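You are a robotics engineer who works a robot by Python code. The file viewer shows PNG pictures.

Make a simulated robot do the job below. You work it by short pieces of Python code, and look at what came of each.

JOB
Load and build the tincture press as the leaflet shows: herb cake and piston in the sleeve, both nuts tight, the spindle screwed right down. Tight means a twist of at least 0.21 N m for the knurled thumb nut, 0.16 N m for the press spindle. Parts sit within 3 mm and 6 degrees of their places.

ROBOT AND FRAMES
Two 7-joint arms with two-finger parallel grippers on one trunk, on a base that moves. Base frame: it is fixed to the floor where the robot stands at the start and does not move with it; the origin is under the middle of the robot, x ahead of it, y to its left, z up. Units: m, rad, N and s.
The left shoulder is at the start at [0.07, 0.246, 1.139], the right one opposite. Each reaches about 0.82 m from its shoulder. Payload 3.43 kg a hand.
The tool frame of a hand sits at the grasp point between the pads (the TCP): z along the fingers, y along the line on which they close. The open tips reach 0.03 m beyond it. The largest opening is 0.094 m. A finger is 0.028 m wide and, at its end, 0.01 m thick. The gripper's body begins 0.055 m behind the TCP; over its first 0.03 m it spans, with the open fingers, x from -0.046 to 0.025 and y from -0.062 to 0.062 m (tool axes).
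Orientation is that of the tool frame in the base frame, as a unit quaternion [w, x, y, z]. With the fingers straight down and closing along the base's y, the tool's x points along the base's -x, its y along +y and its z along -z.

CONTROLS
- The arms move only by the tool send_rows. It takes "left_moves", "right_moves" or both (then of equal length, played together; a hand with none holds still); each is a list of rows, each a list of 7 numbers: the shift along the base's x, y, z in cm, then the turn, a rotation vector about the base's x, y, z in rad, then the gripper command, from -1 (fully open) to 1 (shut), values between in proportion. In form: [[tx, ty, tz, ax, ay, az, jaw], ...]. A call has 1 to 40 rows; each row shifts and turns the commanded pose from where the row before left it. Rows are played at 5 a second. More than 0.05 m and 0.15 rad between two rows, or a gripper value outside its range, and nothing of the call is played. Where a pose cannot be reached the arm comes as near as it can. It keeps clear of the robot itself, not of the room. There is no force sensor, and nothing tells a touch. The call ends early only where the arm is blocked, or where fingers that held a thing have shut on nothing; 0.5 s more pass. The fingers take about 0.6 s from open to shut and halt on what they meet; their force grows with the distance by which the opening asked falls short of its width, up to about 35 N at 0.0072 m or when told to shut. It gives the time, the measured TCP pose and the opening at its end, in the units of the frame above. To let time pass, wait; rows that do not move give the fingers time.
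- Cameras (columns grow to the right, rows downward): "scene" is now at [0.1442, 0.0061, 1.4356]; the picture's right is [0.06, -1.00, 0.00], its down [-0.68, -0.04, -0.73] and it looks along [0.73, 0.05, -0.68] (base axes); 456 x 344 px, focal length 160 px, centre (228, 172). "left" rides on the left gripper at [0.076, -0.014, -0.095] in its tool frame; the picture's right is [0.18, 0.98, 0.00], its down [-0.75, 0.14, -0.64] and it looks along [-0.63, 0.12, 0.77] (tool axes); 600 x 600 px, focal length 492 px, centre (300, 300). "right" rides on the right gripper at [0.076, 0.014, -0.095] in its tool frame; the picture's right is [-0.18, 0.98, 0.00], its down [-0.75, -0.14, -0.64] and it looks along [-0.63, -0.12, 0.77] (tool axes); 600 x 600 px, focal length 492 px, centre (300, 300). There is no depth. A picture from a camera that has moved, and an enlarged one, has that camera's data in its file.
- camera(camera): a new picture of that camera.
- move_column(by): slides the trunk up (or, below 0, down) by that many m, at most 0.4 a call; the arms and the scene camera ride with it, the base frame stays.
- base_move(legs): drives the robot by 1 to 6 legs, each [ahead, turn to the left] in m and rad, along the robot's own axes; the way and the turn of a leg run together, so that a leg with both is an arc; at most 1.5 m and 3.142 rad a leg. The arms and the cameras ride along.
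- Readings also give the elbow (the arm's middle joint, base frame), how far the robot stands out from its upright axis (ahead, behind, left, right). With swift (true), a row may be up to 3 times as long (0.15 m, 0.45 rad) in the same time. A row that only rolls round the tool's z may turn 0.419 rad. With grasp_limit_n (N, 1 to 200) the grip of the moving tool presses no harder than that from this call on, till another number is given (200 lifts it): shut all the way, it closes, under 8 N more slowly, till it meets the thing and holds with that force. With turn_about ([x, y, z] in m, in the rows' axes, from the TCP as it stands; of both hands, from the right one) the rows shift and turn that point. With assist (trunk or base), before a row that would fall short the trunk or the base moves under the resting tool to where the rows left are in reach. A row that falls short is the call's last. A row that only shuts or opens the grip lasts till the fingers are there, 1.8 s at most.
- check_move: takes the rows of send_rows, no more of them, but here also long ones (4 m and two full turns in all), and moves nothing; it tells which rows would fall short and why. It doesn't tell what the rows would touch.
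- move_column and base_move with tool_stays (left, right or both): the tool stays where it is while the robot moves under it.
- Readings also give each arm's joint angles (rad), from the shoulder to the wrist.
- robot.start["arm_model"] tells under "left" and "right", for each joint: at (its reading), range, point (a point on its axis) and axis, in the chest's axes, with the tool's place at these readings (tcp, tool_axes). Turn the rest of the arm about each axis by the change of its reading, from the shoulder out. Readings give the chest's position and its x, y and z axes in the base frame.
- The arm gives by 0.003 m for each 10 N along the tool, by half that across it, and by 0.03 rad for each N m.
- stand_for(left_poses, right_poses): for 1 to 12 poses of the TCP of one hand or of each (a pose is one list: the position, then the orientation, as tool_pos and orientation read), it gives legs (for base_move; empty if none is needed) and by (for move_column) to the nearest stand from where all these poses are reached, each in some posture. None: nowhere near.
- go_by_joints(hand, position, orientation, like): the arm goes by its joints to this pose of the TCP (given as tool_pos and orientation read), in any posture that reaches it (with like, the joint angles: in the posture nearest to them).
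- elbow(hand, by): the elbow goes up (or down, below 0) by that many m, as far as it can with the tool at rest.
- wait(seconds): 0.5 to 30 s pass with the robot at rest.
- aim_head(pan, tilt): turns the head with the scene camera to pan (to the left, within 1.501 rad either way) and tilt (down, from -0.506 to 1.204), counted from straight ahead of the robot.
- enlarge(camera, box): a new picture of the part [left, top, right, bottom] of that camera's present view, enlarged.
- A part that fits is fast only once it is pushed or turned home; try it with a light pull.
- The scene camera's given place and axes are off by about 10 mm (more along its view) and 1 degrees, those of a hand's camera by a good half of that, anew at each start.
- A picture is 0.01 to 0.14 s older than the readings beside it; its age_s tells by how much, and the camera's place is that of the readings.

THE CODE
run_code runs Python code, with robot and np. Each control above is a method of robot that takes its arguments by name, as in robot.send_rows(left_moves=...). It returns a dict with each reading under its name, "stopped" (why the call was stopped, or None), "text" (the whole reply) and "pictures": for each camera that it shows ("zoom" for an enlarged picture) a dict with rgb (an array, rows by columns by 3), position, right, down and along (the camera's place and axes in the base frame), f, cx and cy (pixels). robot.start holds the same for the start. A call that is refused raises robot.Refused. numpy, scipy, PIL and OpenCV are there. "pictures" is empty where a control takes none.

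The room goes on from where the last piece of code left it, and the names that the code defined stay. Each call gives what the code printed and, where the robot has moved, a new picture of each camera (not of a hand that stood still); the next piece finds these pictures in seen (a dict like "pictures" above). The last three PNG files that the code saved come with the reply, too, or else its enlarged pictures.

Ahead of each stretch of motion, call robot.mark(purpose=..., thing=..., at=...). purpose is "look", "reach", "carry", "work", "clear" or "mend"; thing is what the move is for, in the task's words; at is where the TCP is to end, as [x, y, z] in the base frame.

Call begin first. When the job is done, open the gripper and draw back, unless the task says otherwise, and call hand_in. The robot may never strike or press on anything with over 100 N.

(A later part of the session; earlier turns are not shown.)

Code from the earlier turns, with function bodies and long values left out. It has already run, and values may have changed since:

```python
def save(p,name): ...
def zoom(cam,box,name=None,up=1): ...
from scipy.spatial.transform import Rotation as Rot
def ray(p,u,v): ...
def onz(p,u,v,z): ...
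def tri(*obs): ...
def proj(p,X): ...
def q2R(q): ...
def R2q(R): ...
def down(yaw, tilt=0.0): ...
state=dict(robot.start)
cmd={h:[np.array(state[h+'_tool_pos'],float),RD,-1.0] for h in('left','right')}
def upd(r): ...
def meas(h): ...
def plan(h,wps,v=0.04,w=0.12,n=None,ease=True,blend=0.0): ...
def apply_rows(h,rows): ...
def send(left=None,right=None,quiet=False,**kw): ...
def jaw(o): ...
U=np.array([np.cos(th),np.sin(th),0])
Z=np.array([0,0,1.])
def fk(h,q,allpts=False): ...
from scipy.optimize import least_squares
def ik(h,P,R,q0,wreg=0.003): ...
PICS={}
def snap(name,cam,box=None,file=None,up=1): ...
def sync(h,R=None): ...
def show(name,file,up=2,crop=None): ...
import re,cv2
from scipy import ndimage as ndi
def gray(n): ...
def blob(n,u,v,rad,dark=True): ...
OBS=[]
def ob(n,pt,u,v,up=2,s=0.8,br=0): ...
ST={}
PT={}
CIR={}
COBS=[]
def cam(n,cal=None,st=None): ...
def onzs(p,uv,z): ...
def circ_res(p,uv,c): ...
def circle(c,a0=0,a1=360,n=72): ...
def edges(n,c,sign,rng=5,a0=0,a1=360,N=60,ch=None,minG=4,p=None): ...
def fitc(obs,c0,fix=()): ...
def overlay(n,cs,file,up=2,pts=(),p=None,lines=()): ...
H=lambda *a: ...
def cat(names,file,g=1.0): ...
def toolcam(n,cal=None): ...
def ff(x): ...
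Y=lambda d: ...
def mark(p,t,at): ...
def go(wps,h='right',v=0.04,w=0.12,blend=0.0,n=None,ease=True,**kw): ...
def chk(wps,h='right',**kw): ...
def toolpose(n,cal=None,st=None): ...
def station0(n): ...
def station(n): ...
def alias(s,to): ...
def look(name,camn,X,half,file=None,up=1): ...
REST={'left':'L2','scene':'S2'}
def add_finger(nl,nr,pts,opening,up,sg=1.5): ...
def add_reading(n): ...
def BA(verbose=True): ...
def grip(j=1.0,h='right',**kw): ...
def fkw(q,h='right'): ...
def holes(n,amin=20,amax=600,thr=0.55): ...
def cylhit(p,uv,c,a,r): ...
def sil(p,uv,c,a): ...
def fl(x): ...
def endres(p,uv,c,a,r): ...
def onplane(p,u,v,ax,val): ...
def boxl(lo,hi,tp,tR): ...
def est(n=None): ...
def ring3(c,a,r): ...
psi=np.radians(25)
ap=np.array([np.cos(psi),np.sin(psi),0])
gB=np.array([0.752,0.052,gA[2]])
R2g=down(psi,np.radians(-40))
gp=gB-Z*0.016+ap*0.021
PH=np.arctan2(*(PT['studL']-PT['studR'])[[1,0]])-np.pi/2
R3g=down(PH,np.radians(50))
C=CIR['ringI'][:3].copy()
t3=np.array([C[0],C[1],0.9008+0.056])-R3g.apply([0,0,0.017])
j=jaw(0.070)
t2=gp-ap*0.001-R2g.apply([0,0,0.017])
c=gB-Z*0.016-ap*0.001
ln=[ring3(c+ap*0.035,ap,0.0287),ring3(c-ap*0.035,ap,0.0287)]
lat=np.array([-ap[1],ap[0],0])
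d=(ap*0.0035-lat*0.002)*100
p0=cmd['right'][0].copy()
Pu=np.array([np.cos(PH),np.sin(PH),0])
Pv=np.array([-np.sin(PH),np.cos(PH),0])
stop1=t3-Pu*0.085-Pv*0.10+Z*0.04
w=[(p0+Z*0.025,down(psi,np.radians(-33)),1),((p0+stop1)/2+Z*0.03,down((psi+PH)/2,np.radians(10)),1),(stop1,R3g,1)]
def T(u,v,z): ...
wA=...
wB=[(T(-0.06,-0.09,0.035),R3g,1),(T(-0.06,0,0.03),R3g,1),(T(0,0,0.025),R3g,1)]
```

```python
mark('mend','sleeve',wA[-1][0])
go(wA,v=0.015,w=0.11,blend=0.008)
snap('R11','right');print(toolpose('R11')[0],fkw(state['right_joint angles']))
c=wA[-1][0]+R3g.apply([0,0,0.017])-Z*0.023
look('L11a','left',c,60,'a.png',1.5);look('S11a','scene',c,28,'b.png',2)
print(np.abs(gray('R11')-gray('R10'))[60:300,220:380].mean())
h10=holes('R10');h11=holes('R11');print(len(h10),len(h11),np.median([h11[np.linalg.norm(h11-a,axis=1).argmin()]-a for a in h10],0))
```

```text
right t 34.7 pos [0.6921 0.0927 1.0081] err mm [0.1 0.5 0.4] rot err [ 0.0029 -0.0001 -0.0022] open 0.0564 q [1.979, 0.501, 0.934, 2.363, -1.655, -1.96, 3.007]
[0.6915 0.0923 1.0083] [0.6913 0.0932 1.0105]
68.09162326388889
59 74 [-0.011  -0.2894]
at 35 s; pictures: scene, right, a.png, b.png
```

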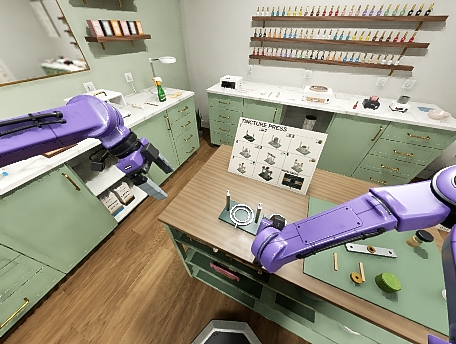

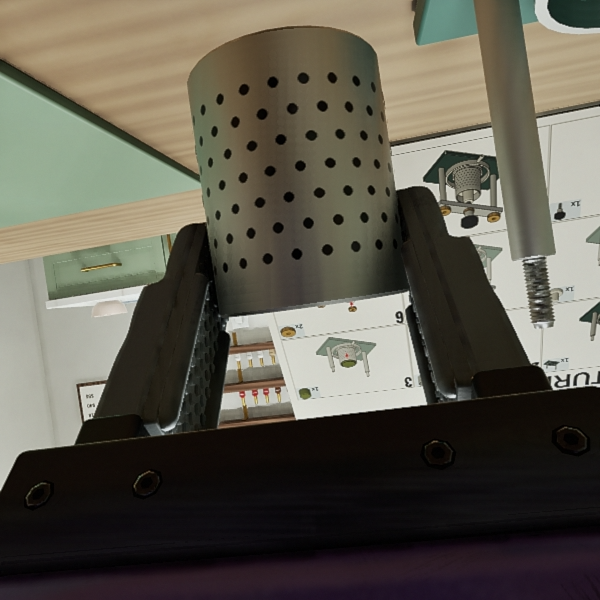

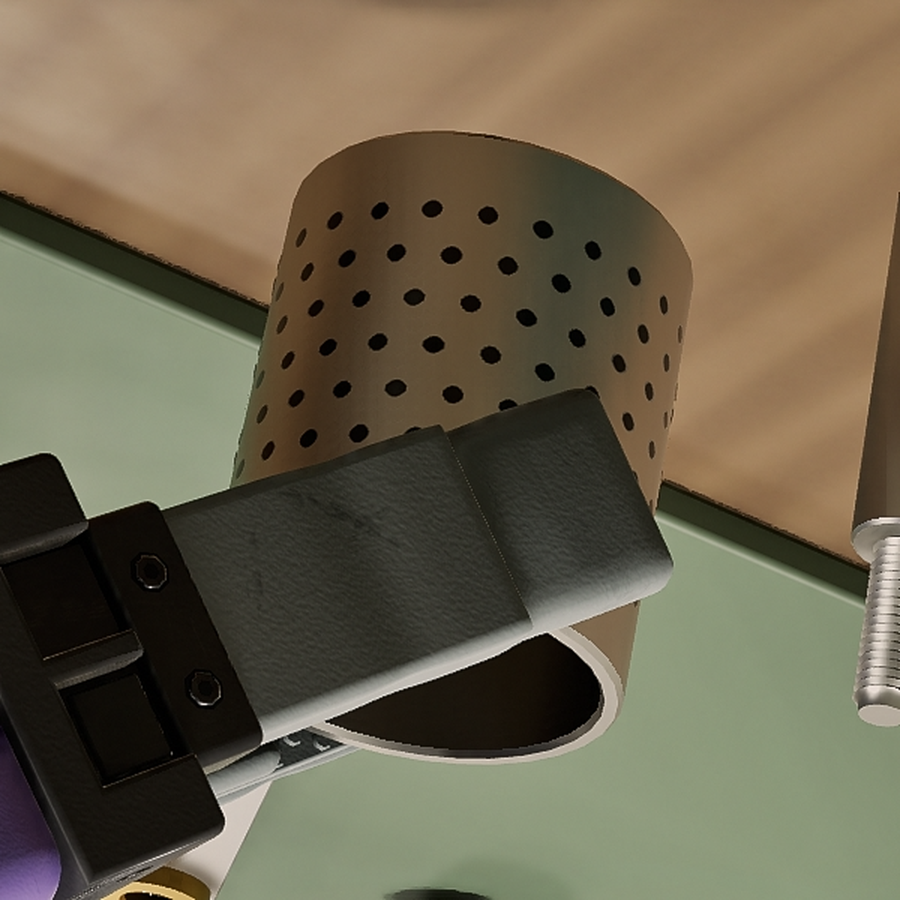

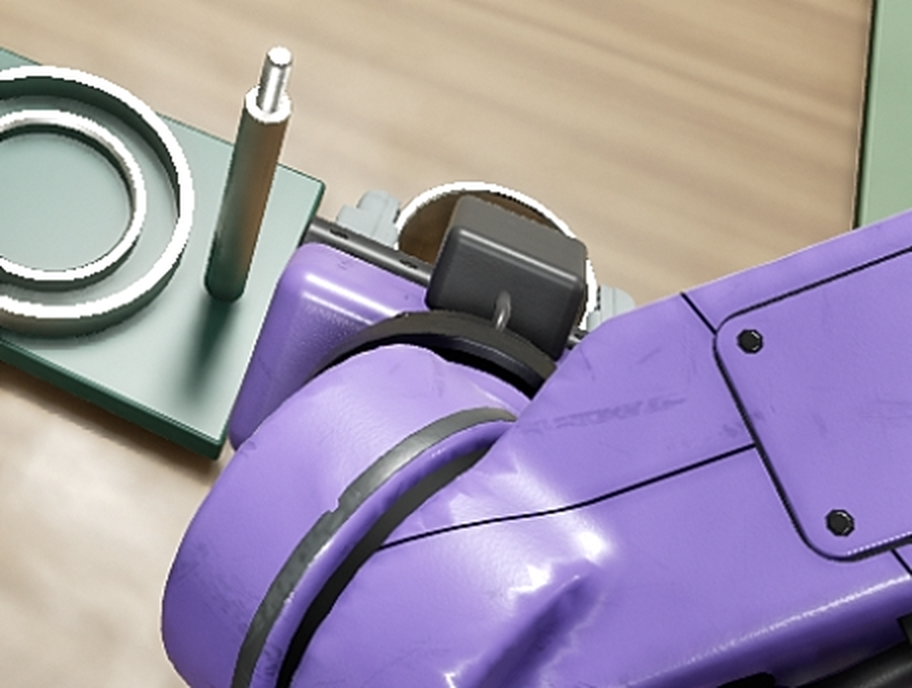

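```python
def curve_edges(n,X,rng=5,minG=3,p=None,sign=0,ch=None):
    """strongest colour edge near the projected 3D polyline X"""
    p=cam(n) if p is None else p;im=ndi.gaussian_filter(np.asarray(PICS[n]['rgb']).astype(float),(0.8,0.8,0));A=proj(p,X);Tg=np.gradient(A,axis=0);out=[]
    for a,t in zip(A,Tg):
        nn=np.array([t[1],-t[0]]);nn/=np.linalg.norm(nn);s=np.arange(-rng,rng+.01,.1);q=a+s[:,None]*nn
        if q.min()<1 or q[:,0].max()>im.shape[1]-1 or q[:,1].max()>im.shape[0]-1: continue
        d=np.sqrt(np.mean([(ndi.gaussian_filter1d(ndi.map_coordinates(im[...,k],[q[:,1]-.5,q[:,0]-.5],order=1),5,order=1,mode='nearest')*10)**2 for k in range(3)],0));i=d.argmax()
        if d[i]>minG and 2<i<len(s)-3:out.append(q[i])
    return np.array(out).reshape(-1,2)
def poly_res(A,uv):
    if len(uv)==0:return np.zeros(0)
    M=(A[1:]+A[:-1])/2;i=np.linalg.norm(uv[:,None]-M[None],axis=2).argmin(1);b=A[i+1]-A[i];b/=np.linalg.norm(b,axis=1)[:,None];d=uv-A[i]
    return d[:,0]*b[:,1]-d[:,1]*b[:,0]
def frame(p,c,a):
    d=p['position']-c;e1=d-(d@a)*a;D=np.linalg.norm(e1);e1/=D;return e1,np.cross(a,e1),D
def arc(p,c,a,r,a0,a1,N=30):
    e1,e2,D=frame(p,c,a);t=np.radians(np.linspace(a0,a1,N))[:,None];return c+r*(np.cos(t)*e1+np.sin(t)*e2)
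def side(p,c,a,r,sg,h0,h1,N=15):
    e1,e2,D=frame(p,c,a);t=sg*np.arccos(r/D);return c+r*(np.cos(t)*e1+np.sin(t)*e2)+np.linspace(h0,h1,N)[:,None]*a
def fitmodel(model,x0,rngs=(14,6,3),prior=None,minG=3):
    """model(x)-> list of (picture, 3D polyline)"""
    x=np.array(x0,float);cs={n:cam(n) for n,_ in model(x)}
    for rg in rngs:
        E=[curve_edges(n,X,rg,minG,cs[n]) for n,X in model(x)]
        f=lambda x:np.concatenate([poly_res(proj(cs[n],X),e) for (n,X),e in zip(model(x),E)]+([np.atleast_1d(prior(x))] if prior else []))
        s=least_squares(f,x,loss='cauchy',f_scale=max(0.7,rg/5),x_scale=1e-3);x=s.x
    print('fit',x,'med res',np.median(np.abs(s.fun)).round(2),'pts',[len(e) for e in E]);return x
def showmodel(model,x,n,file,up=1.5,**kw): overlay(n,[],file,up,lines=[X for m,X in model(x) if m==n],**kw)
def ax(x): a=np.array([x[0],x[1],1.]);return a/np.linalg.norm(a)
snap('R11a','right',[150,15,450,315])
def msl(x):
    c=x[:3];a=ax(x[3:5]);r=0.0286;pr=cam('R11a');pl=cam('L11a')
    return [('R11a',arc(pr,c+a*0.0008,a,r,-70,70)),('R11a',side(pr,c,a,r,1,0.003,0.04)),('R11a',side(pr,c,a,r,-1,0.003,0.04)),
            ('L11a',arc(pl,c+a*0.0008,a,r,-80,80)),('L11a',side(pl,c,a,r,1,0.003,0.035)),('L11a',side(pl,c,a,r,-1,0.003,0.035))]
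tp,tR=toolpose('R11');x=fitmodel(msl,[*(tp+tR@[0,0,0.017]-Z*0.058),0,0])
showmodel(msl,x,'R11a','a.png');showmodel(msl,x,'L11a','b.png')
print('bottom - tcp',x[:3]-tp,'stud in R11',proj(cam('R11'),PT['studR']),proj(cam('L11a'),PT['studR'])*1.5)
print('plate top',fitc([('L5a',np.array([(450,455),(300,415),(620,408)])/1.5)],[*C[:2],0.9,0.0293],fix=(0,1,3)),'seat bore',fitc([('L5a',np.array([(224,330),(688,350),(460,500),(300,455),(620,455)])/1.5)],[*C[:2],0.907,0.0293],fix=(0,1)))
```

```text
fit [ 0.706   0.0971  0.9393 -0.0122 -0.018 ] med res 0.79 pts [30, 15, 15, 30, 15, 12]
bottom - tcp [ 0.0145  0.0048 -0.069 ] stud in R11 [541.01   327.5515] [882.6857 715.9556]
plate top (array([0.6959, 0.2386, 0.8999, 0.0293]), 5.01) seat bore (array([0.6959, 0.2386, 0.9074, 0.0294]), 1.64)
at 35 s; pictures: a.png, b.png
```

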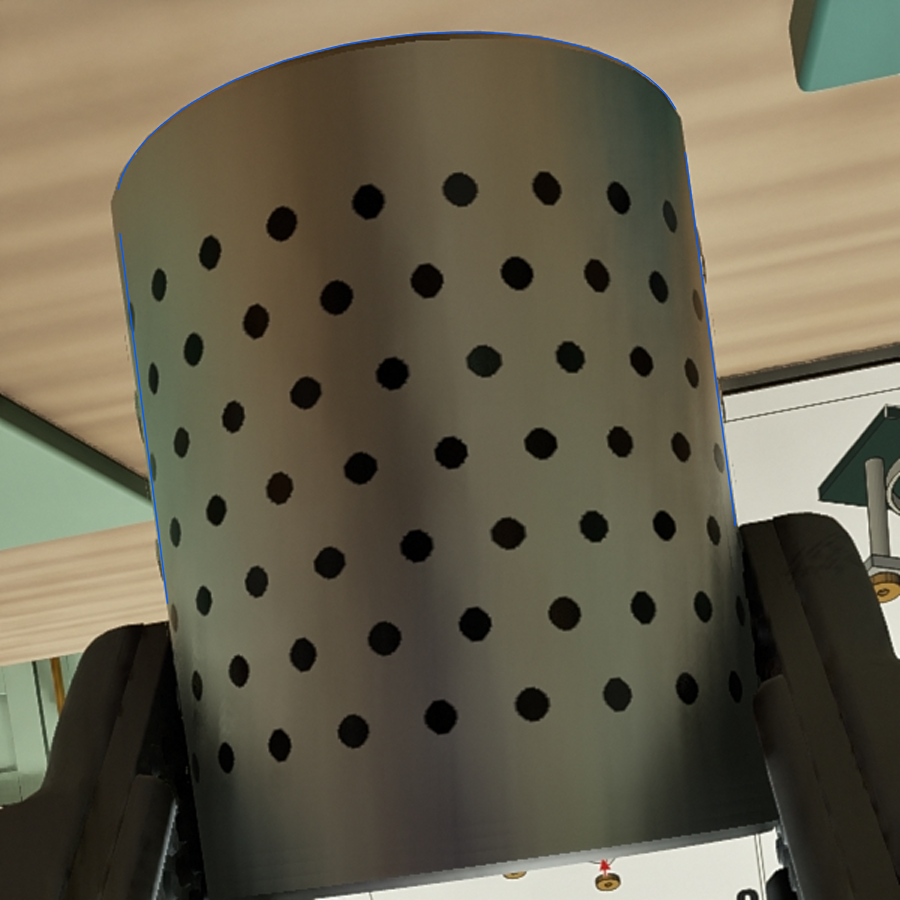

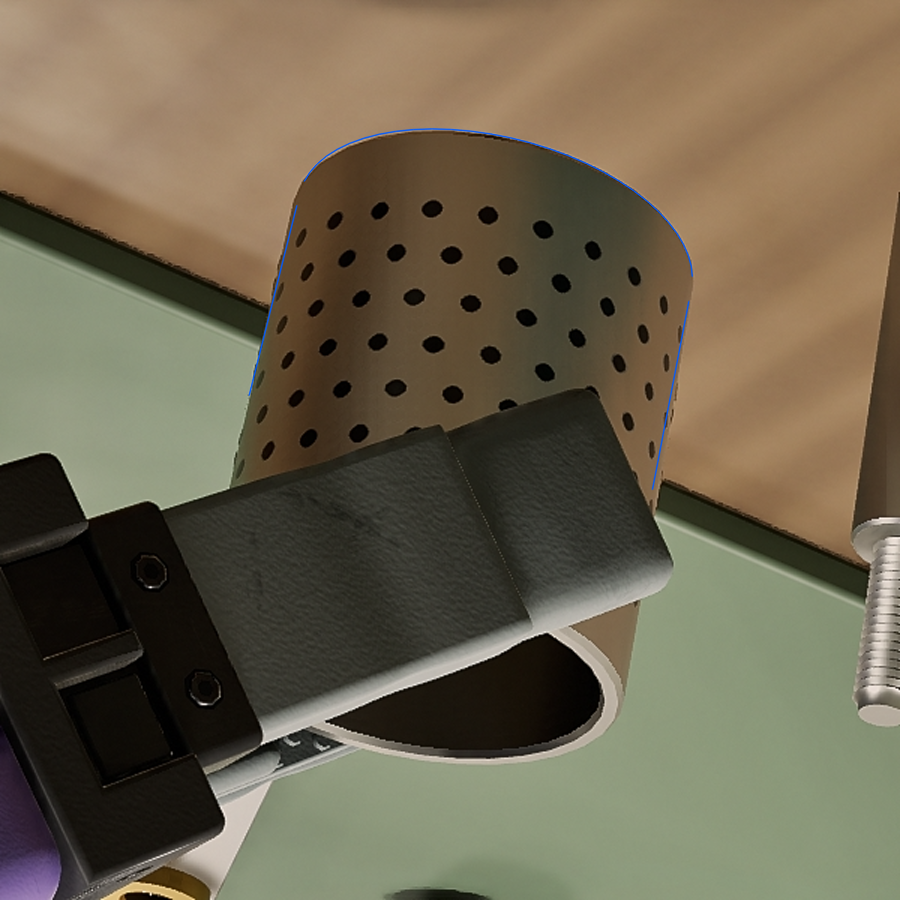

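```python
Rc=Rot.from_rotvec([-0.010,0.007,0]);print(Rc.apply(ax(x[3:5])))
off=Rc.apply(x[:3]-tp);R3c=Rc*R3g
t3=np.array([C[0],C[1],0.9005])-off
cmd['right'][0]=(cmd['right'][0]+tp)/2
wB=[(T(-0.062,-0.09,0.035),R3c,1),(T(-0.062,-0.012,0.03),R3c,1),(T(-0.035,0,0.028),R3c,1),(T(0,0,0.026),R3c,1),(T(0,0,0.015),R3c,1)]
mark('carry','sleeve',t3)
if chk(wB,v=0.016,blend=0.012):
    go(wB,v=0.016,blend=0.012)
    snap('R12','right');snap('R12a','right',[130,0,450,320]);look('L12a','left',C+Z*0.02,60)
    def msl(x):
        c=x[:3];a=ax(x[3:5]);r=0.0287;pr=cam('R12a');pl=cam('L12a')
        return [('R12a',arc(pr,c+a*0.0008,a,r,-70,70)),('R12a',side(pr,c,a,r,1,0.003,0.04)),('R12a',side(pr,c,a,r,-1,0.003,0.04)),
            ('L12a',arc(pl,c+a*0.0008,a,r,-80,80)),('L12a',side(pl,c,a,r,1,0.003,0.035)),('L12a',side(pl,c,a,r,-1,0.003,0.03))]
    tp,tR=toolpose('R12');x=fitmodel(msl,[*(tp+off),0,0]);print(tp,x[:3]-C)
    overlay('R12a',[CIR['ringO'],CIR['ringI']],'a.png',1.5,lines=[X for m,X in msl(x) if m=='R12a']);overlay('L12a',[CIR['ringO'],CIR['ringI']],'b.png',1.5,lines=[X for m,X in msl(x) if m=='L12a'])
```

```text
[-0.0052 -0.008   1.    ]
15 every row is in reach
right t 40.3 pos [0.6807 0.2336 0.9863] err mm [-1.2 -0.9  1.6] rot err [ 0.002   0.0005 -0.0002] open 0.0564 q [0.756, 0.173, 2.004, 1.806, -2.3, -2.47, 2.36]
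fit [0.6952 0.2368 0.9158 0.0634 0.0222] med res 1.5 pts [19, 13, 14, 30, 13, 13]
[0.6826 0.2334 0.9863] [-0.0006 -0.0019  0.007 ]
at 40 s; pictures: scene, right, a.png, b.png
```

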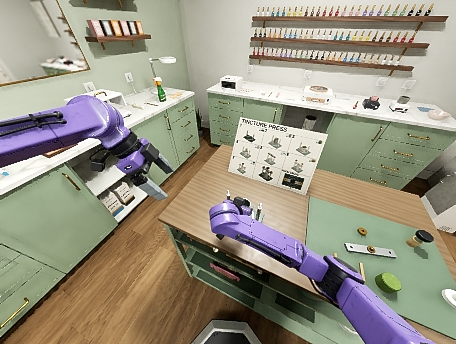

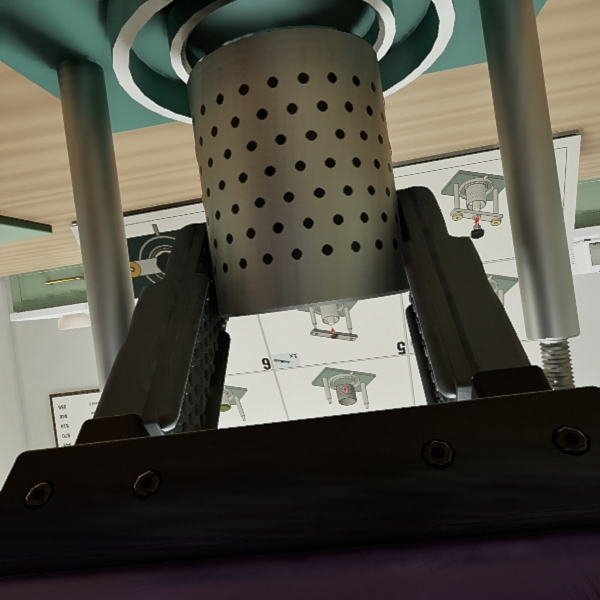

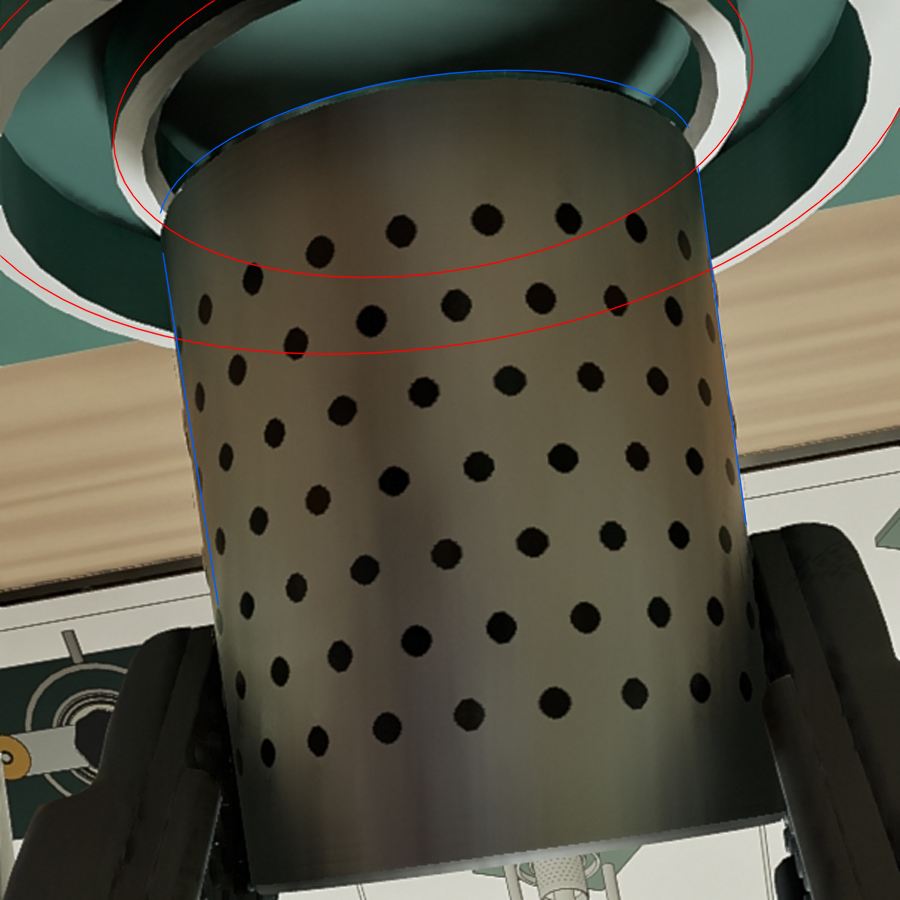

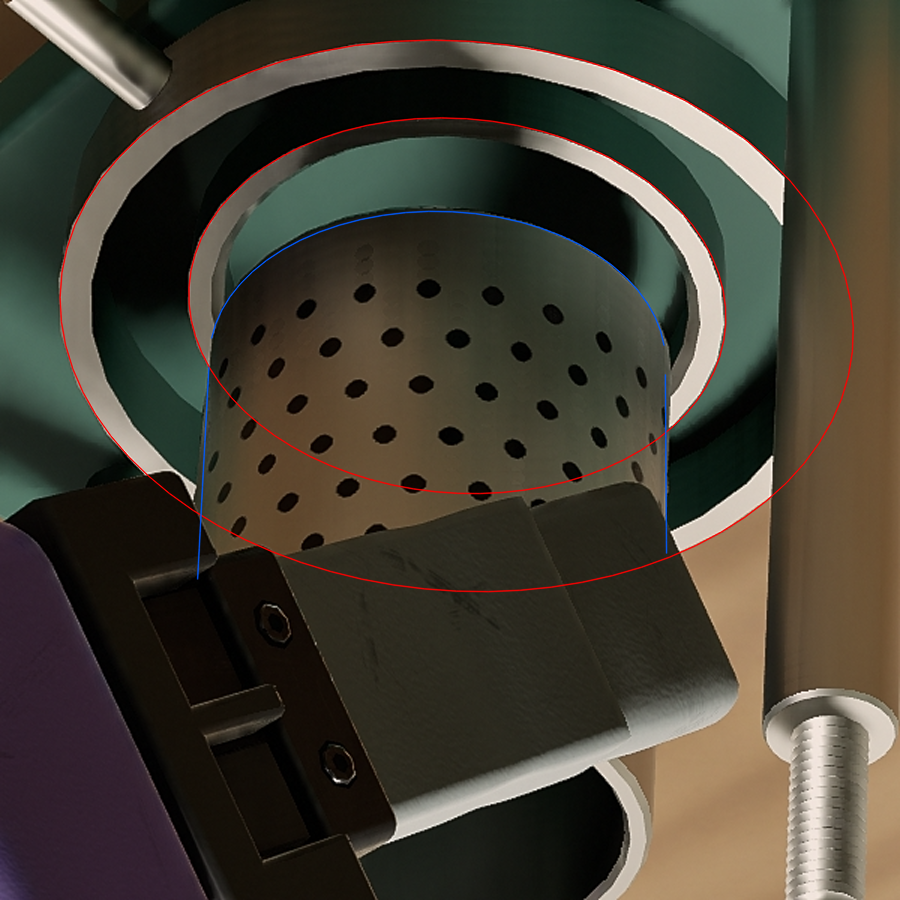

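```python
print('elbow',state['right_elbow'],np.array(state['right_elbow'])@U)
def posts(n,which='LR',h0=0.91,h1=0.95,r=0.008):
    p=cam(n);return [(n,side(p,np.r_[PT['stud'+k][:2],0],Z,r,sg,h0,h1,10)) for k in which for sg in(1,-1)]
def register(s,curves,rngs=(10,4),pts=(),minG=4):
    """refit the pose of station s to fixed things seen in its pictures"""
    x=ST.get(s,np.zeros(6));rd=PICS[s]['R'][0]
    for rg in rngs:
        E=[curve_edges(n,X,rg,minG,cam(n,st={s:x})) for n,X in curves]
        def f(x):
            return np.concatenate([poly_res(proj(cam(n,st={s:x}),X),e)*0.5 for (n,X),e in zip(curves,E)]+[(proj(cam(n,st={s:x}),P)-uv) for n,P,uv in pts]+[x/np.array([.0006]*3+[.0007]*3),(toolpose(s,st={s:x})[0]-rd)/0.0008])
        r=least_squares(f,x,loss='soft_l1',f_scale=1,x_scale=1e-3);x=r.x
    ST[s]=x;print('reg',s,(x*1000).round(2),'med',np.median(np.abs(r.fun)).round(2),[len(e) for e in E],'tcp',toolpose(s)[0])
pr=cam('R12')
cur=[('R12',arc(pr,CIR['ringO'][:3],Z,CIR['ringO'][3],a0,a1,15)) for a0,a1 in((70,125),(-125,-75))]+[('R12a',arc(pr,CIR['ringI'][:3],Z,CIR['ringI'][3],a0,a1,12)) for a0,a1 in((65,105),(-105,-65))]+posts('R12')
register('R12',cur,rngs=(5,2.5))
def msl2(x):
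    c=x[:3];a=ax([-0.003,-0.004]);r=0.0287;pr=cam('R12a');pl=cam('L12a')
    return [('R12a',side(pr,c,a,r,1,0.012,0.04)),('R12a',side(pr,c,a,r,-1,0.012,0.04)),('R12a',arc(pr,c+a*0.0699,a,r-0.0008,-70,70)),
        ('L12a',arc(pl,c+a*0.0008,a,r,-85,85)),('L12a',side(pl,c,a,r,1,0.002,0.015)),('L12a',side(pl,c,a,r,-1,0.002,0.015))]
tp,tR=toolpose('R12');print('by hand offset',tp+off-C);x=fitmodel(msl2,tp+off,rngs=(8,4));print(x-C)
overlay('R12a',[CIR['ringO'],CIR['ringI']],'a.png',1.5,lines=[X for m,X in msl2(x) if m=='R12a']);overlay('L12a',[CIR['ringO'],CIR['ringI']],'b.png',1.5,lines=[X for m,X in msl2(x) if m=='L12a'])
```

```text
elbow [0.6584, -0.1019, 1.0145] 0.5925753292018268
reg R12 [-0.35  0.22 -0.67  0.31  0.23 -0.12] med 0.46 [15, 15, 10, 12, 10, 2, 7, 5] tcp [0.6823 0.2336 0.9856]
by hand offset [ 0.0004 -0.0009  0.0076]
fit [0.6953 0.2372 0.9169] med res 1.07 pts [15, 15, 29, 30, 15, 15]
[-0.0006 -0.0014  0.0081]
at 40 s; pictures: a.png, b.png
```

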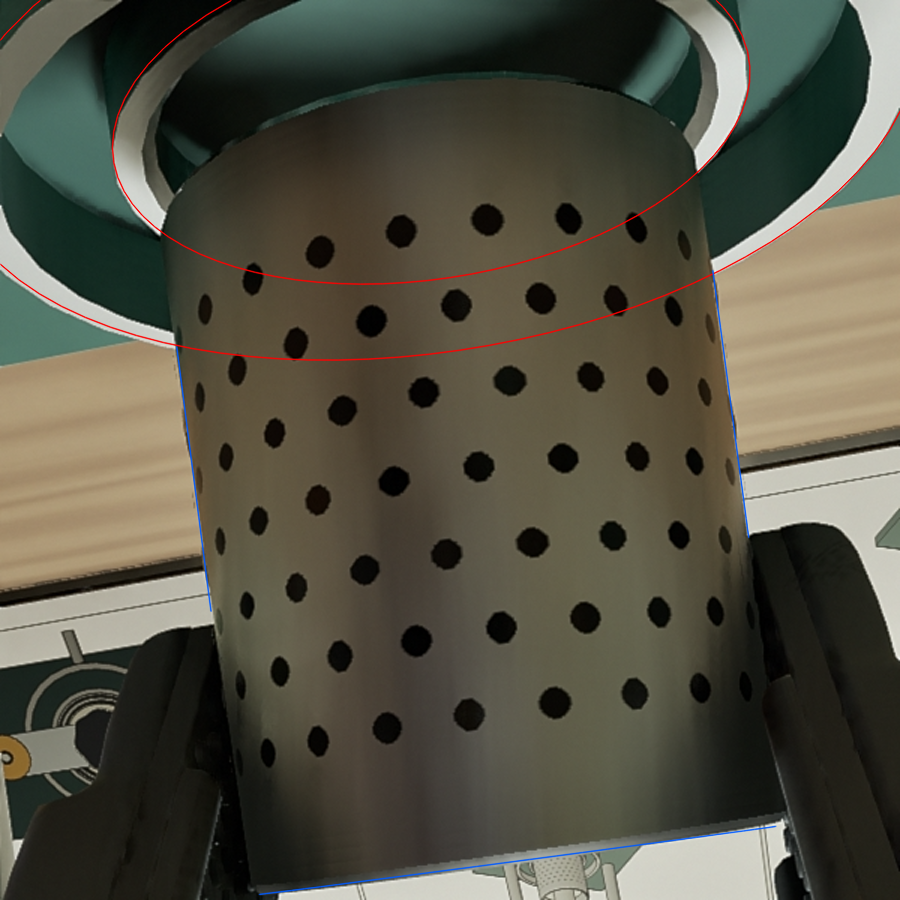

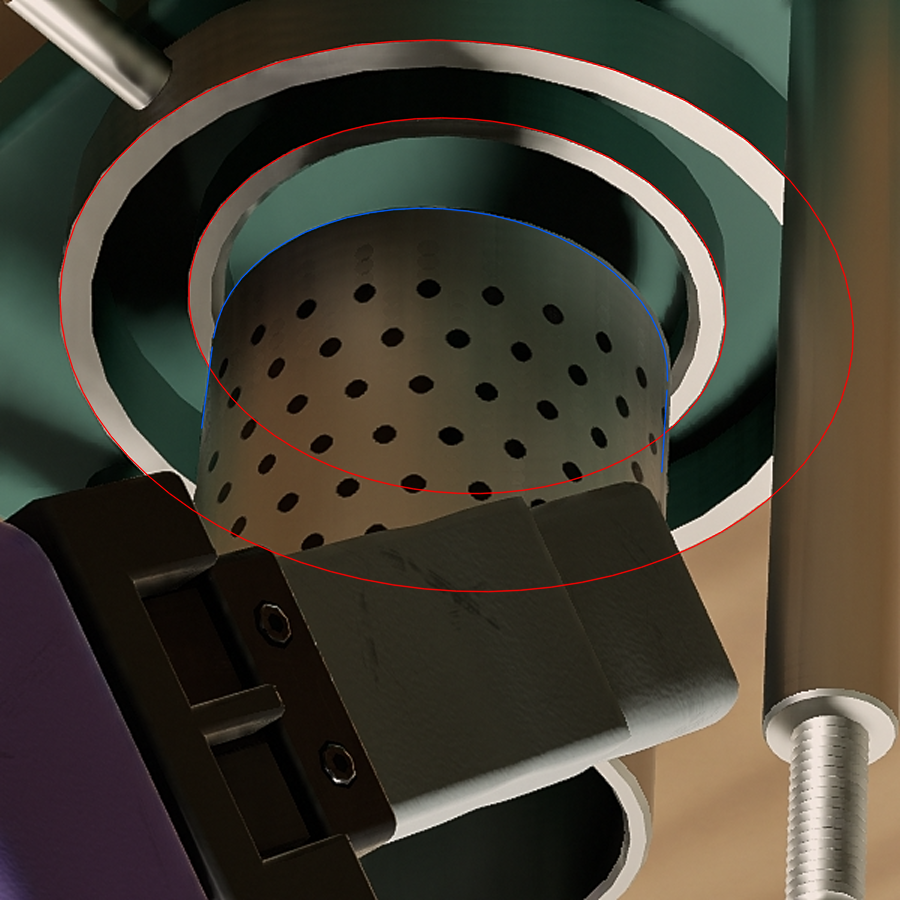

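```python
send(right=[[0.04,0.12,-0.3,0,0,0,1],[0,0,-0.35,0,0,0,1],[0,0,-0.3,0,0,0,1],[0,0,-0.3,0,0,0,1],[0,0,-0.2,0,0,0,1],[0,0,-0.15,0,0,0,1]])
snap('R13','right');look('L13a','left',C+Z*0.02,60)
def m3(x):
    pl=cam('L13a');c=np.r_[C[:2]+x[0]*np.array([0.56,0.83]),x[1]]
    return [('L13a',side(pl,c,Z,0.0287,1,0.01,0.035)),('L13a',side(pl,c,Z,0.0287,-1,0.01,0.03)),('L13a',arc(pl,c+Z*0.07,Z,0.0279,110,190))]
print(toolpose('R13')[0],state['right_elbow'])
print(cylhit(cam('L13a'),holes('L13a'),np.r_[C[:2],0.9003],Z,0.0287).round(1))
showmodel(m3,[0,0.9003],'L13a','a.png')
```

```text
right t 41.8 pos [0.6823 0.2353 0.9701] err mm [ 0.  -0.4  1.4] rot err [-0.0004 -0.0026 -0.0035] open 0.0564 q [0.768, 0.183, 1.962, 1.773, -2.325, -2.412, 2.361]
[0.6815 0.2354 0.971 ] [0.6592, -0.1051, 1.0181]
[-2.2  4.2 11.7 12.5 13.  13.5 13.9 14.3 14.7 18.2 19.3 20.  20.5 20.9
 21.3 21.8 22.4 25.9 26.8 27.4 27.8 28.3 28.7 29.2 33.6 34.3 34.8 35.3
 35.7 36.2 41.6 42.3 42.8 43.2 43.3 83.6 92.8 97.6]
at 42 s; pictures: scene, right, a.png
```

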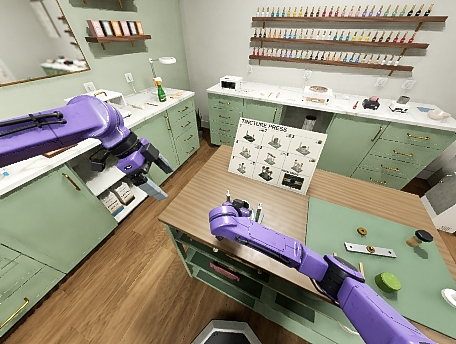

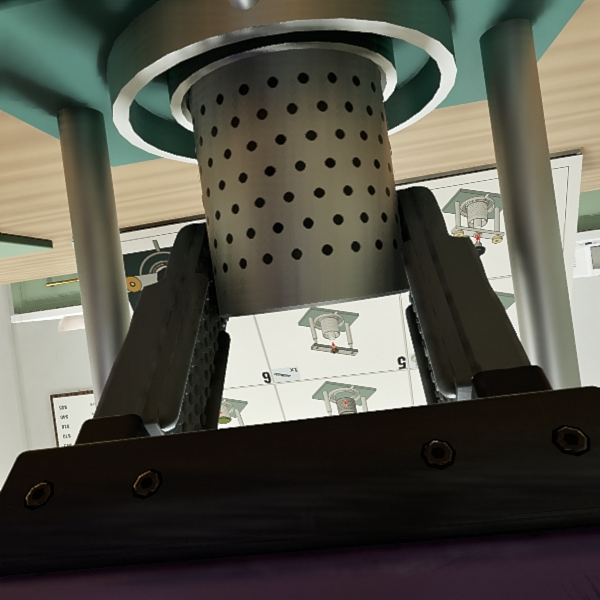

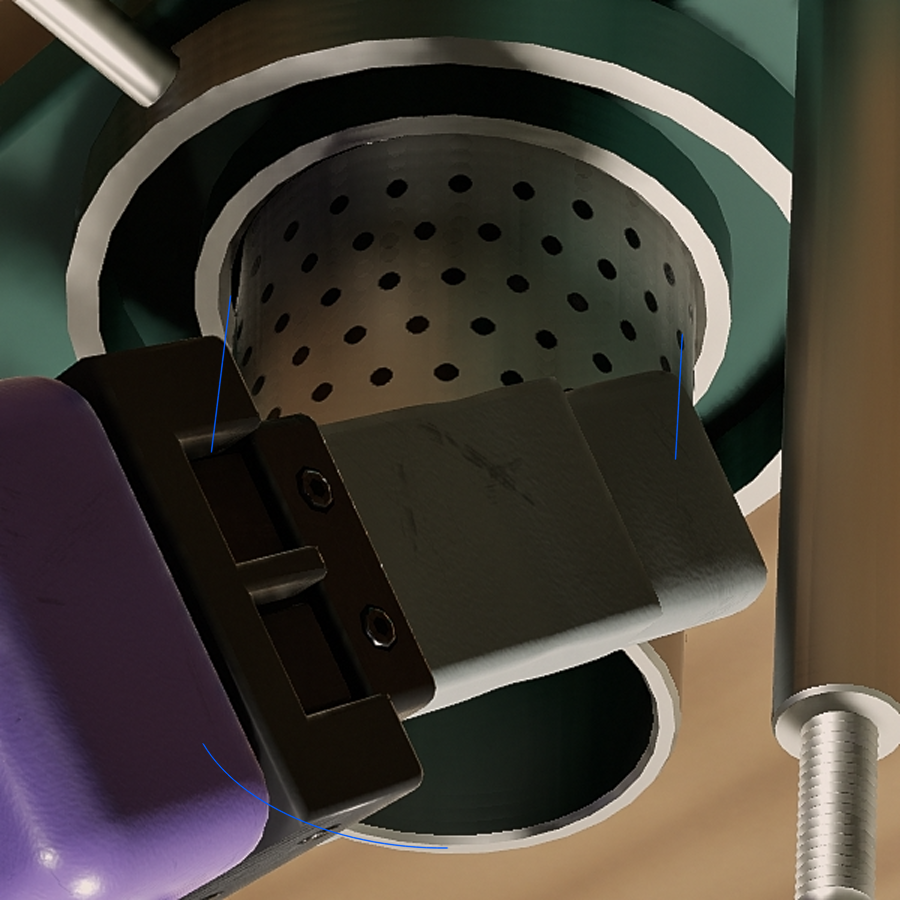

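```python
print(PICS['L12a']['cx'],PICS['L13a']['cx'],PICS['L12a']['cy'],PICS['L13a']['cy'])
def shift(a,b,box):
    A=gray(a)[box[1]:box[3],box[0]:box[2]].astype(np.float32);B=gray(b)[box[1]:box[3],box[0]:box[2]].astype(np.float32)
    M=np.eye(2,3,dtype=np.float32);_,M=cv2.findTransformECC(A,B,M,cv2.MOTION_TRANSLATION,(3,100,1e-6),None,3);return M[:,2].round(2)
for n in('L3','L5','L11','L12','L13'):print(n,'leaflet',shift('L2',n,(350,280,440,450)),'plate corner',shift('L2',n,(325,45,435,140)),'stud',shift('L2',n,(355,195,385,245)))
overlay('L13a',[CIR['ringO'],CIR['ringI']],'a.png',1.5)
```

```text
210.0 210.0 930.0 930.0
L3 leaflet [ 0.13 -0.11] plate corner [-0.07 -0.3 ] stud [-0.08 -0.18]
L5 leaflet [-0.12  0.09] plate corner [-0.43  0.08] stud [-0.52  0.28]
L11 leaflet [0.25 0.14] plate corner [ 0.13 -0.46] stud [-0.02 -0.34]
L12 leaflet [-0.02 -0.01] plate corner [-0.15 -0.03] stud [-0.41  0.09]
L13 leaflet [ 0.67 -0.38] plate corner [ 1.07 -0.32] stud [ 0.84 -0.46]
at 42 s; pictures: a.png
```

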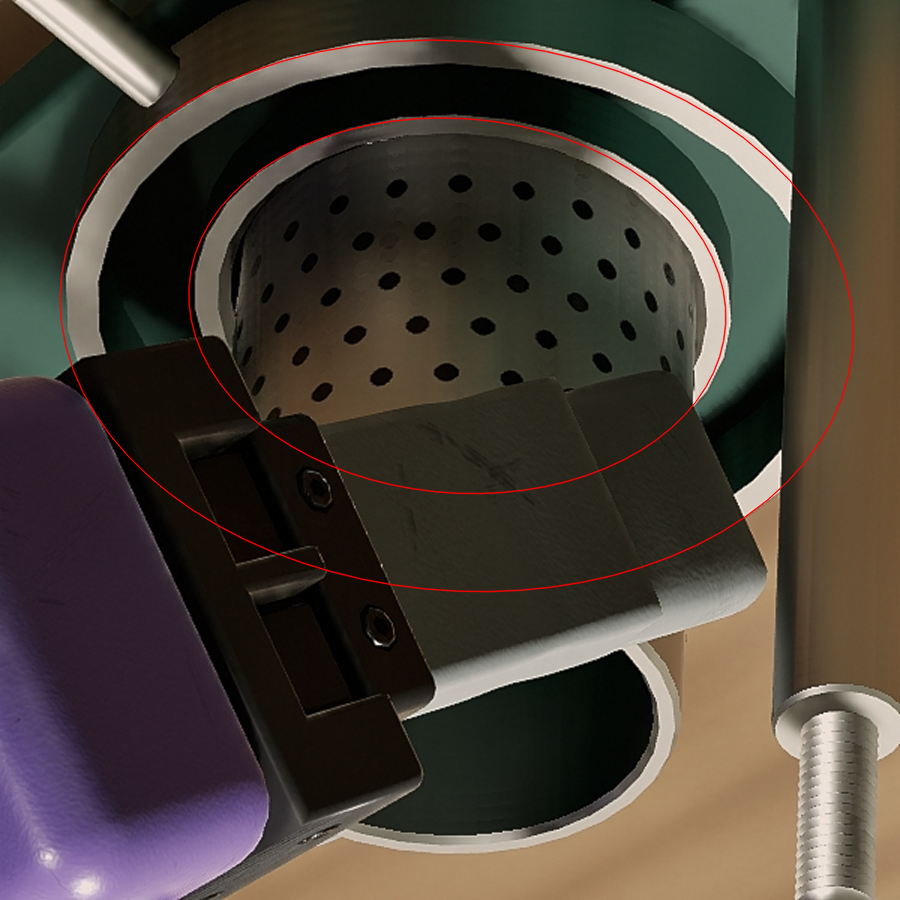

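```python
REST.clear()
mark('work','sleeve',t3)
send(right=[[0,0,-0.15,0,0,0,1],[0,0,-0.1,0,0,0,1]])
snap('R14','right');print(toolpose('R14')[0])
h11=holes('R14');print(np.median([h11[np.linalg.norm(h11-a,axis=1).argmin()]-a for a in h10],0))
ck,e=fitc([('S2c',H((343,420),(372,394),(484,510),(465,533))),('S1e',np.array([(111,238),(168,239),(139,221),(140,256)])),('L2b',H((292,622),(235,645),(190,563)))],[0.82,-0.25,0.935,0.022]);print('cake top',ck,e)
ps,e=fitc([('S1e',np.array([(297,169),(326,171),(311,161),(312,178)])),('L2b',H((157,864),(130,876),(105,841)))],[0.91,-0.41,0.945,0.011]);print('piston top',ps,e)
kn=tri((cam('S1e'),156,64),(cam('S2c'),672/2,107/2),(cam('L2b'),725/2,1053/2));print(kn)
j=jaw(0.070);cmd['right'][2]=j;p0=cmd['right'][0].copy();zt=R3c.apply([0,0,1])
wC=[(p0-zt*0.06,R3c,j),(p0-zt*0.06+Z*0.09-Pv*0.01,down(np.radians(38),np.radians(25)),j)]
wD=[([0.75,0.03,1.11],Y(60),j),([ck[0],ck[1]+0.015,1.04],Y(60),j),([ck[0],ck[1],0.99],Y(60),j)]
chk(wC+wD,v=0.03,blend=0.02);cmd['right'][2]=1
```

```text
right t 42.5 pos [0.6819 0.2351 0.9697] err mm [-0.4 -0.6  3.5] rot err [ 0.0049 -0.0082 -0.0037] open 0.0564 q [0.768, 0.185, 1.955, 1.775, -2.334, -2.409, 2.367]
[0.682  0.2348 0.9697]
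[-0.1282 -0.2217]
cake top [ 0.8156 -0.2528  0.9335  0.0229] 0.82
piston top [ 0.9112 -0.4136  0.9425  0.0127] 0.82
(array([ 1.0446, -0.3075,  0.9658]), array([0.0006, 0.0014, 0.0019]))
27 every row is in reach
at 42 s; pictures: scene
```

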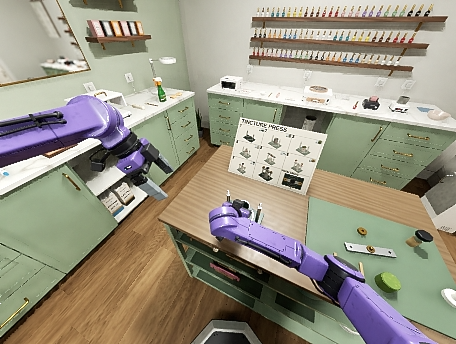

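```python
mark('clear','sleeve',wC[-1][0])
send(right=[[0,0,0.2,0,0,0,j],[0,0,0,0,0,0,j]])
go(wC+wD[:1],v=0.03,blend=0.02);print('elbow',state['right_elbow'])
if state['right_elbow'][2]>1.12 and not state['stopped']:
    mark('reach','herb cake',[ck[0],ck[1],0.95])
    go(wD[1:],v=0.04,blend=0.02);print('elbow',state['right_elbow'])
    look('R15a','right',ck[:3]-Z*0.01,125,'a.png',1.5);print(toolpose('R15')[0])
look('L15a','left',C+Z*0.05,85,'b.png',1.5);look('S15a','scene',C+Z*0.04,28,'c.png',2)
```

```text
right t 43.2 pos [0.6822 0.2346 0.9673] err mm [-0.1 -1.1 -0.9] rot err [-0.0009 -0.0063 -0.0063] open 0.0703 q [0.766, 0.188, 1.953, 1.773, -2.332, -2.405, 2.367]
right t 48.9 pos [0.7512 0.0316 1.1088] err mm [ 1.2  1.6 -1.2] rot err [0.0007 0.0027 0.0045] open 0.0703 q [2.307, 0.99, 0.991, 2.049, -0.663, -1.752, 1.105]
elbow [0.7378, -0.3024, 1.3255]
right t 51.5 pos [ 0.8148 -0.2529  0.9916] err mm [-0.8 -0.1  1.6] rot err [0.0017 0.001  0.0018] open 0.0703 q [2.412, 2.204, 0.885, 2.208, -1.018, -2.391, 0.661]
elbow [0.5728, -0.4667, 1.0932]
[ 0.8152 -0.2541  0.9919]
at 51 s; pictures: scene, right, a.png, b.png, c.png
```

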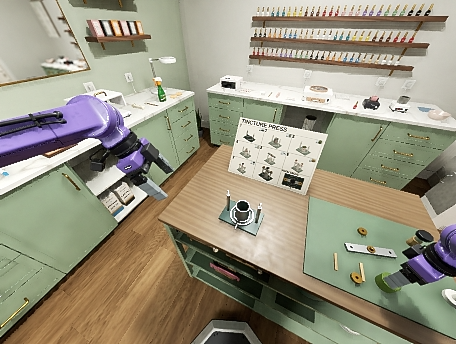

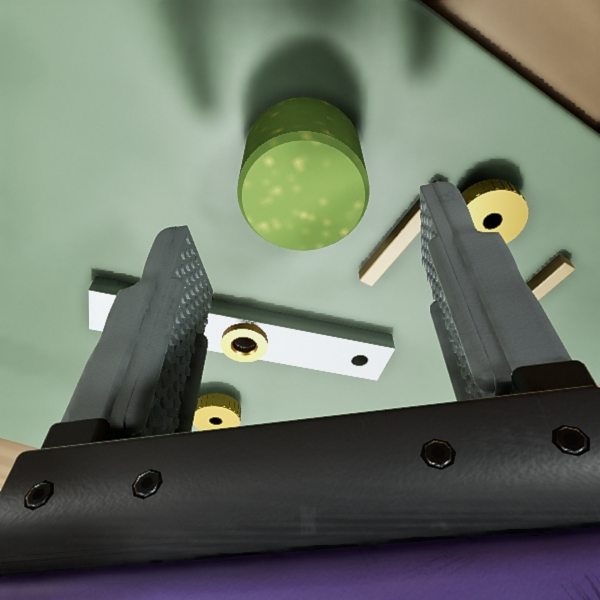

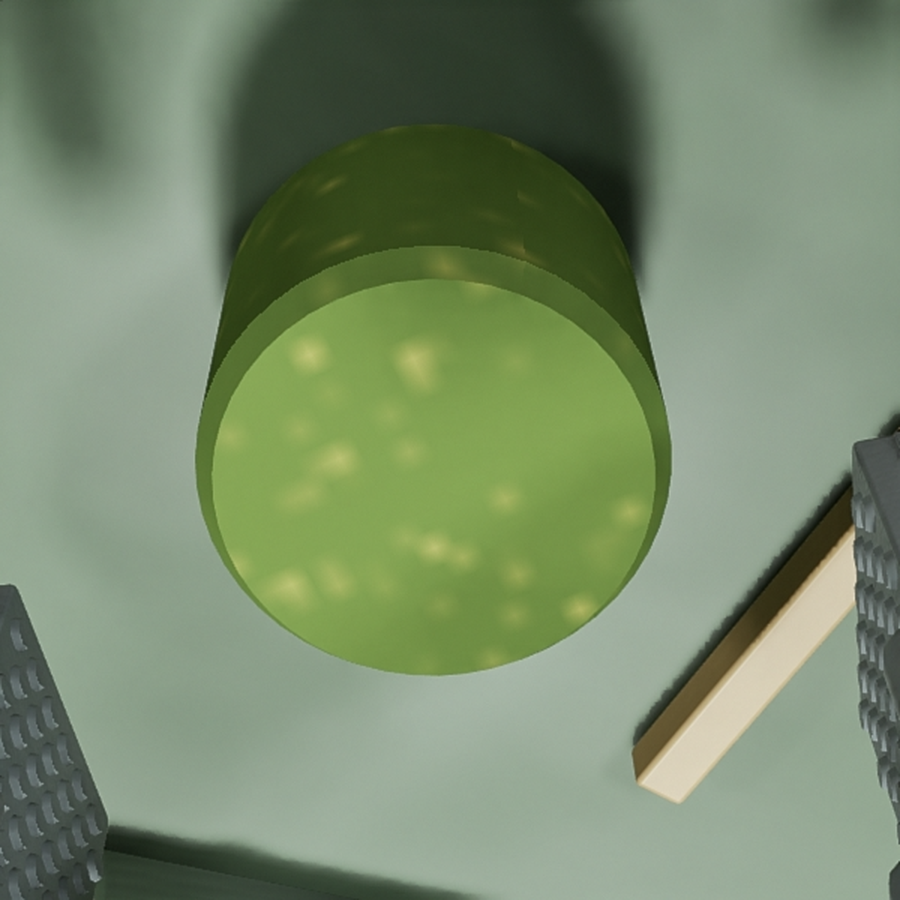

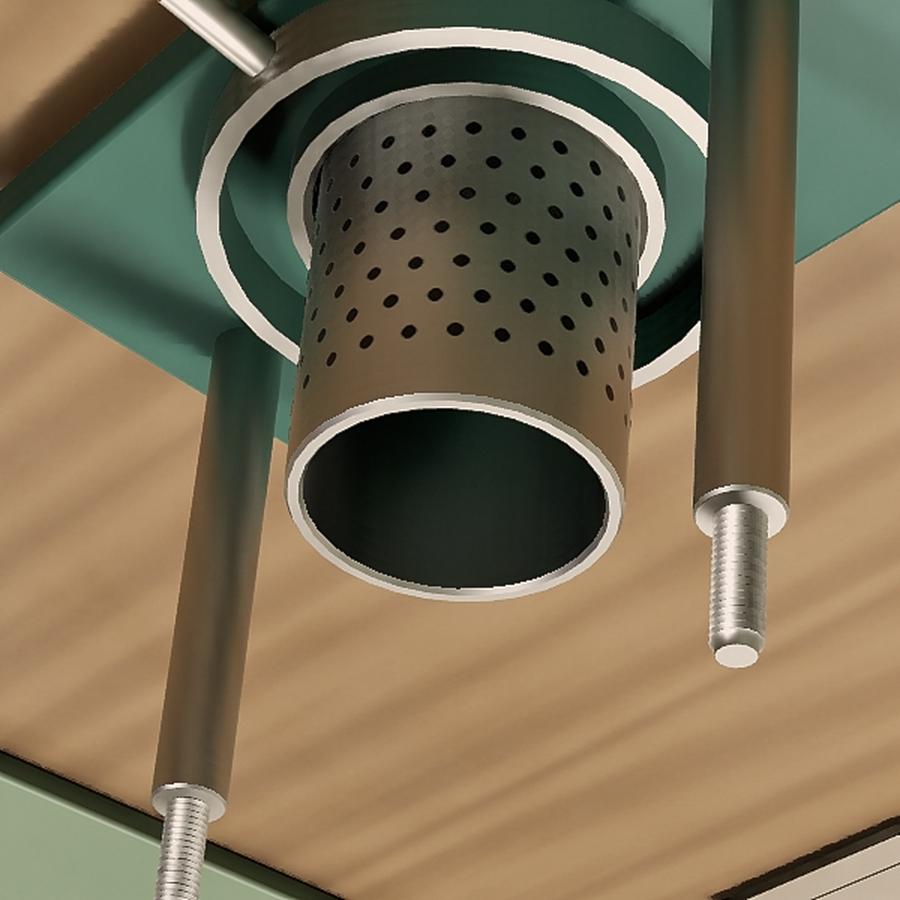

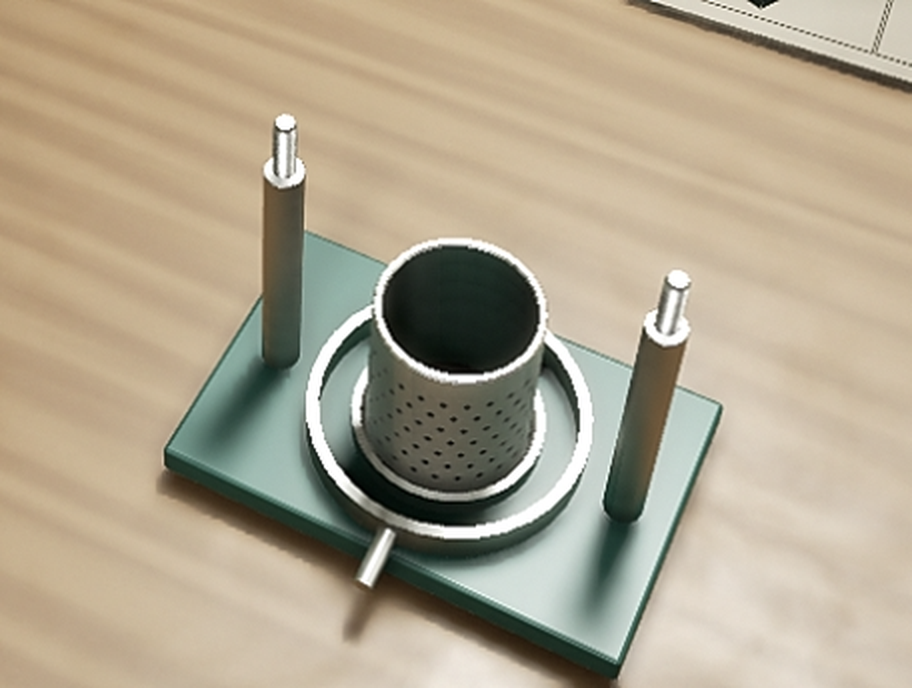

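```python
def auto(n,k,br,s=0.6):
    u,v=proj(cam(n),PT[k]);u2,v2=blob(n,u,v,br);print(n,k,round(u2-u,1),round(v2-v,1));OBS.append((n,k,u2,v2,s))
auto('R15','nutA',12,0.4);auto('R15','nutB',14,0.4);auto('R15','hL',12,0.4)
ob('R15','bFL',395,348.5,up=1);ob('R15','bBL',377.5,380.5,up=1);ob('R15','bFR',88.5,290,up=1);ob('R15','bBR',89,328,up=1)
c1,e=fitc([('R15a',np.array([(212,480),(656,480),(440,279),(435,675)])/1.5)],ck,fix=(2,));uv=edges('R15a',c1,-1,4);CIR['cake']=c1;COBS.append(('R15a','cake',uv,1.0))
for n in('S2c','S1e'):COBS.append((n,'cake',edges(n,ck,-1,3,a0=-100,a1=100,minG=3),1.2))
add_reading('R15')
ob('L15a','studL',736.5,656,up=1.5);uv=edges('L15a',CIR['ringO'],-1,6,minG=20);uv=uv[(uv[:,1]<200)&(uv[:,0]<460)];COBS.append(('L15a','ringO',uv,0.9))
ob('S15a','studL',285.5,121.5);ob('S15a','studR',677,279);uv=edges('S15a',CIR['ringO'],-1,3,a0=-100,a1=100,minG=15);COBS.append(('S15a','ringO',uv,0.9))
CIR['sl2']=np.r_[C[:2],0.9703,0.026]
for n in('L15a','S15a'):
    c2,e=fitc([(n,edges(n,CIR['sl2'],1,8,minG=15))],CIR['sl2'],fix=(2,));COBS.append((n,'sl2',edges(n,c2,1,4,minG=15),1.2))
BA()
print('cake outer',fitc([('R15a',np.array([(195,460),(672,460),(440,245),(300,283),(570,283)])/1.5)],CIR['cake']+[0,0,-0.002,0.002],fix=(0,1)))
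print('bore',fitc([('L15a',np.array([(304,490),(607,502),(455,588),(360,565),(560,565)])/1.5)],CIR['sl2']+[0,0,-0.001,-0.001],fix=(0,1)))
```

```text
R15 nutA -1.0 -1.4
R15 nutB -1.7 -2.5
R15 hL -1.4 -2.0
cost 70.2 n 1517
S [-9.2  8.1  3.2  2.9 13.7 -2.4] +- [1.  1.2 1.2 1.3 1.3 0.9]
L [ 2.9 -5.   9.4  0.1 -3.4 -6.4] +- [0.2 0.7 0.9 0.9 0.9 1.1]
R [ -2.3  -3.7 -13.8 -11.6  -2.1   2.2] +- [0.2 0.7 0.9 1.1 1.2 1. ]
FL [0.6216 0.3047 0.8996] [0.7 0.5 1.2]
FR [0.6668 0.1432 0.8995] [0.8 0.5 1.2]
bBL [ 0.8709 -0.1222  0.9054] [0.4 0.4 1.3]
bBR [ 0.963  -0.2576  0.9055] [0.5 0.5 1.2]
bFL [ 0.8481 -0.1378  0.9052] [0.4 0.4 1.2]
bFR [ 0.9403 -0.273   0.9057] [0.5 0.5 1.2]
hL [ 0.8684 -0.143   0.9056] [0.3 0.4 1.1]
hR [ 0.9428 -0.2524  0.9055] [0.4 0.4 1.2]
matBL [1.0104 0.067  0.893 ] [1.4 0.7 1.6]
nutA [ 0.9685 -0.16    0.9089] [0.4 0.4 1.2]
nutB [ 0.7693 -0.1811  0.9089] [0.3 0.4 1.1]
studL [0.6783 0.3024 1.0287] [0.4 0.3 1. ]
studR [0.7137 0.1749 1.0287] [0.3 0.3 1. ]
cake [ 0.8171 -0.253   0.9322  0.0227] [0.4 0.4 1.2 0.1]
fg [ 0.0137  0.0477  0.029  -0.    ] [0.1 0.2 1.1 1. ]
ringI [0.696  0.2386 0.9086 0.0341] [0.3 0.3 1.  0.1]
ringO [0.696  0.2386 0.9126 0.05  ] [0.3 0.3 1.  0.1]
sl2 [0.6967 0.2391 0.9697 0.0259] [0.6 0.4 1.1 0.2]
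slI [ 0.8349 -0.0493  0.9635  0.026 ] [0.3 0.3 1.1 0.1]
cake outer (array([ 0.8171, -0.253 ,  0.9292,  0.0248]), 0.09)
bore (array([0.6967, 0.2391, 0.9694, 0.0258]), 0.2)
at 51 s; pictures: none, as the robot has not moved
```

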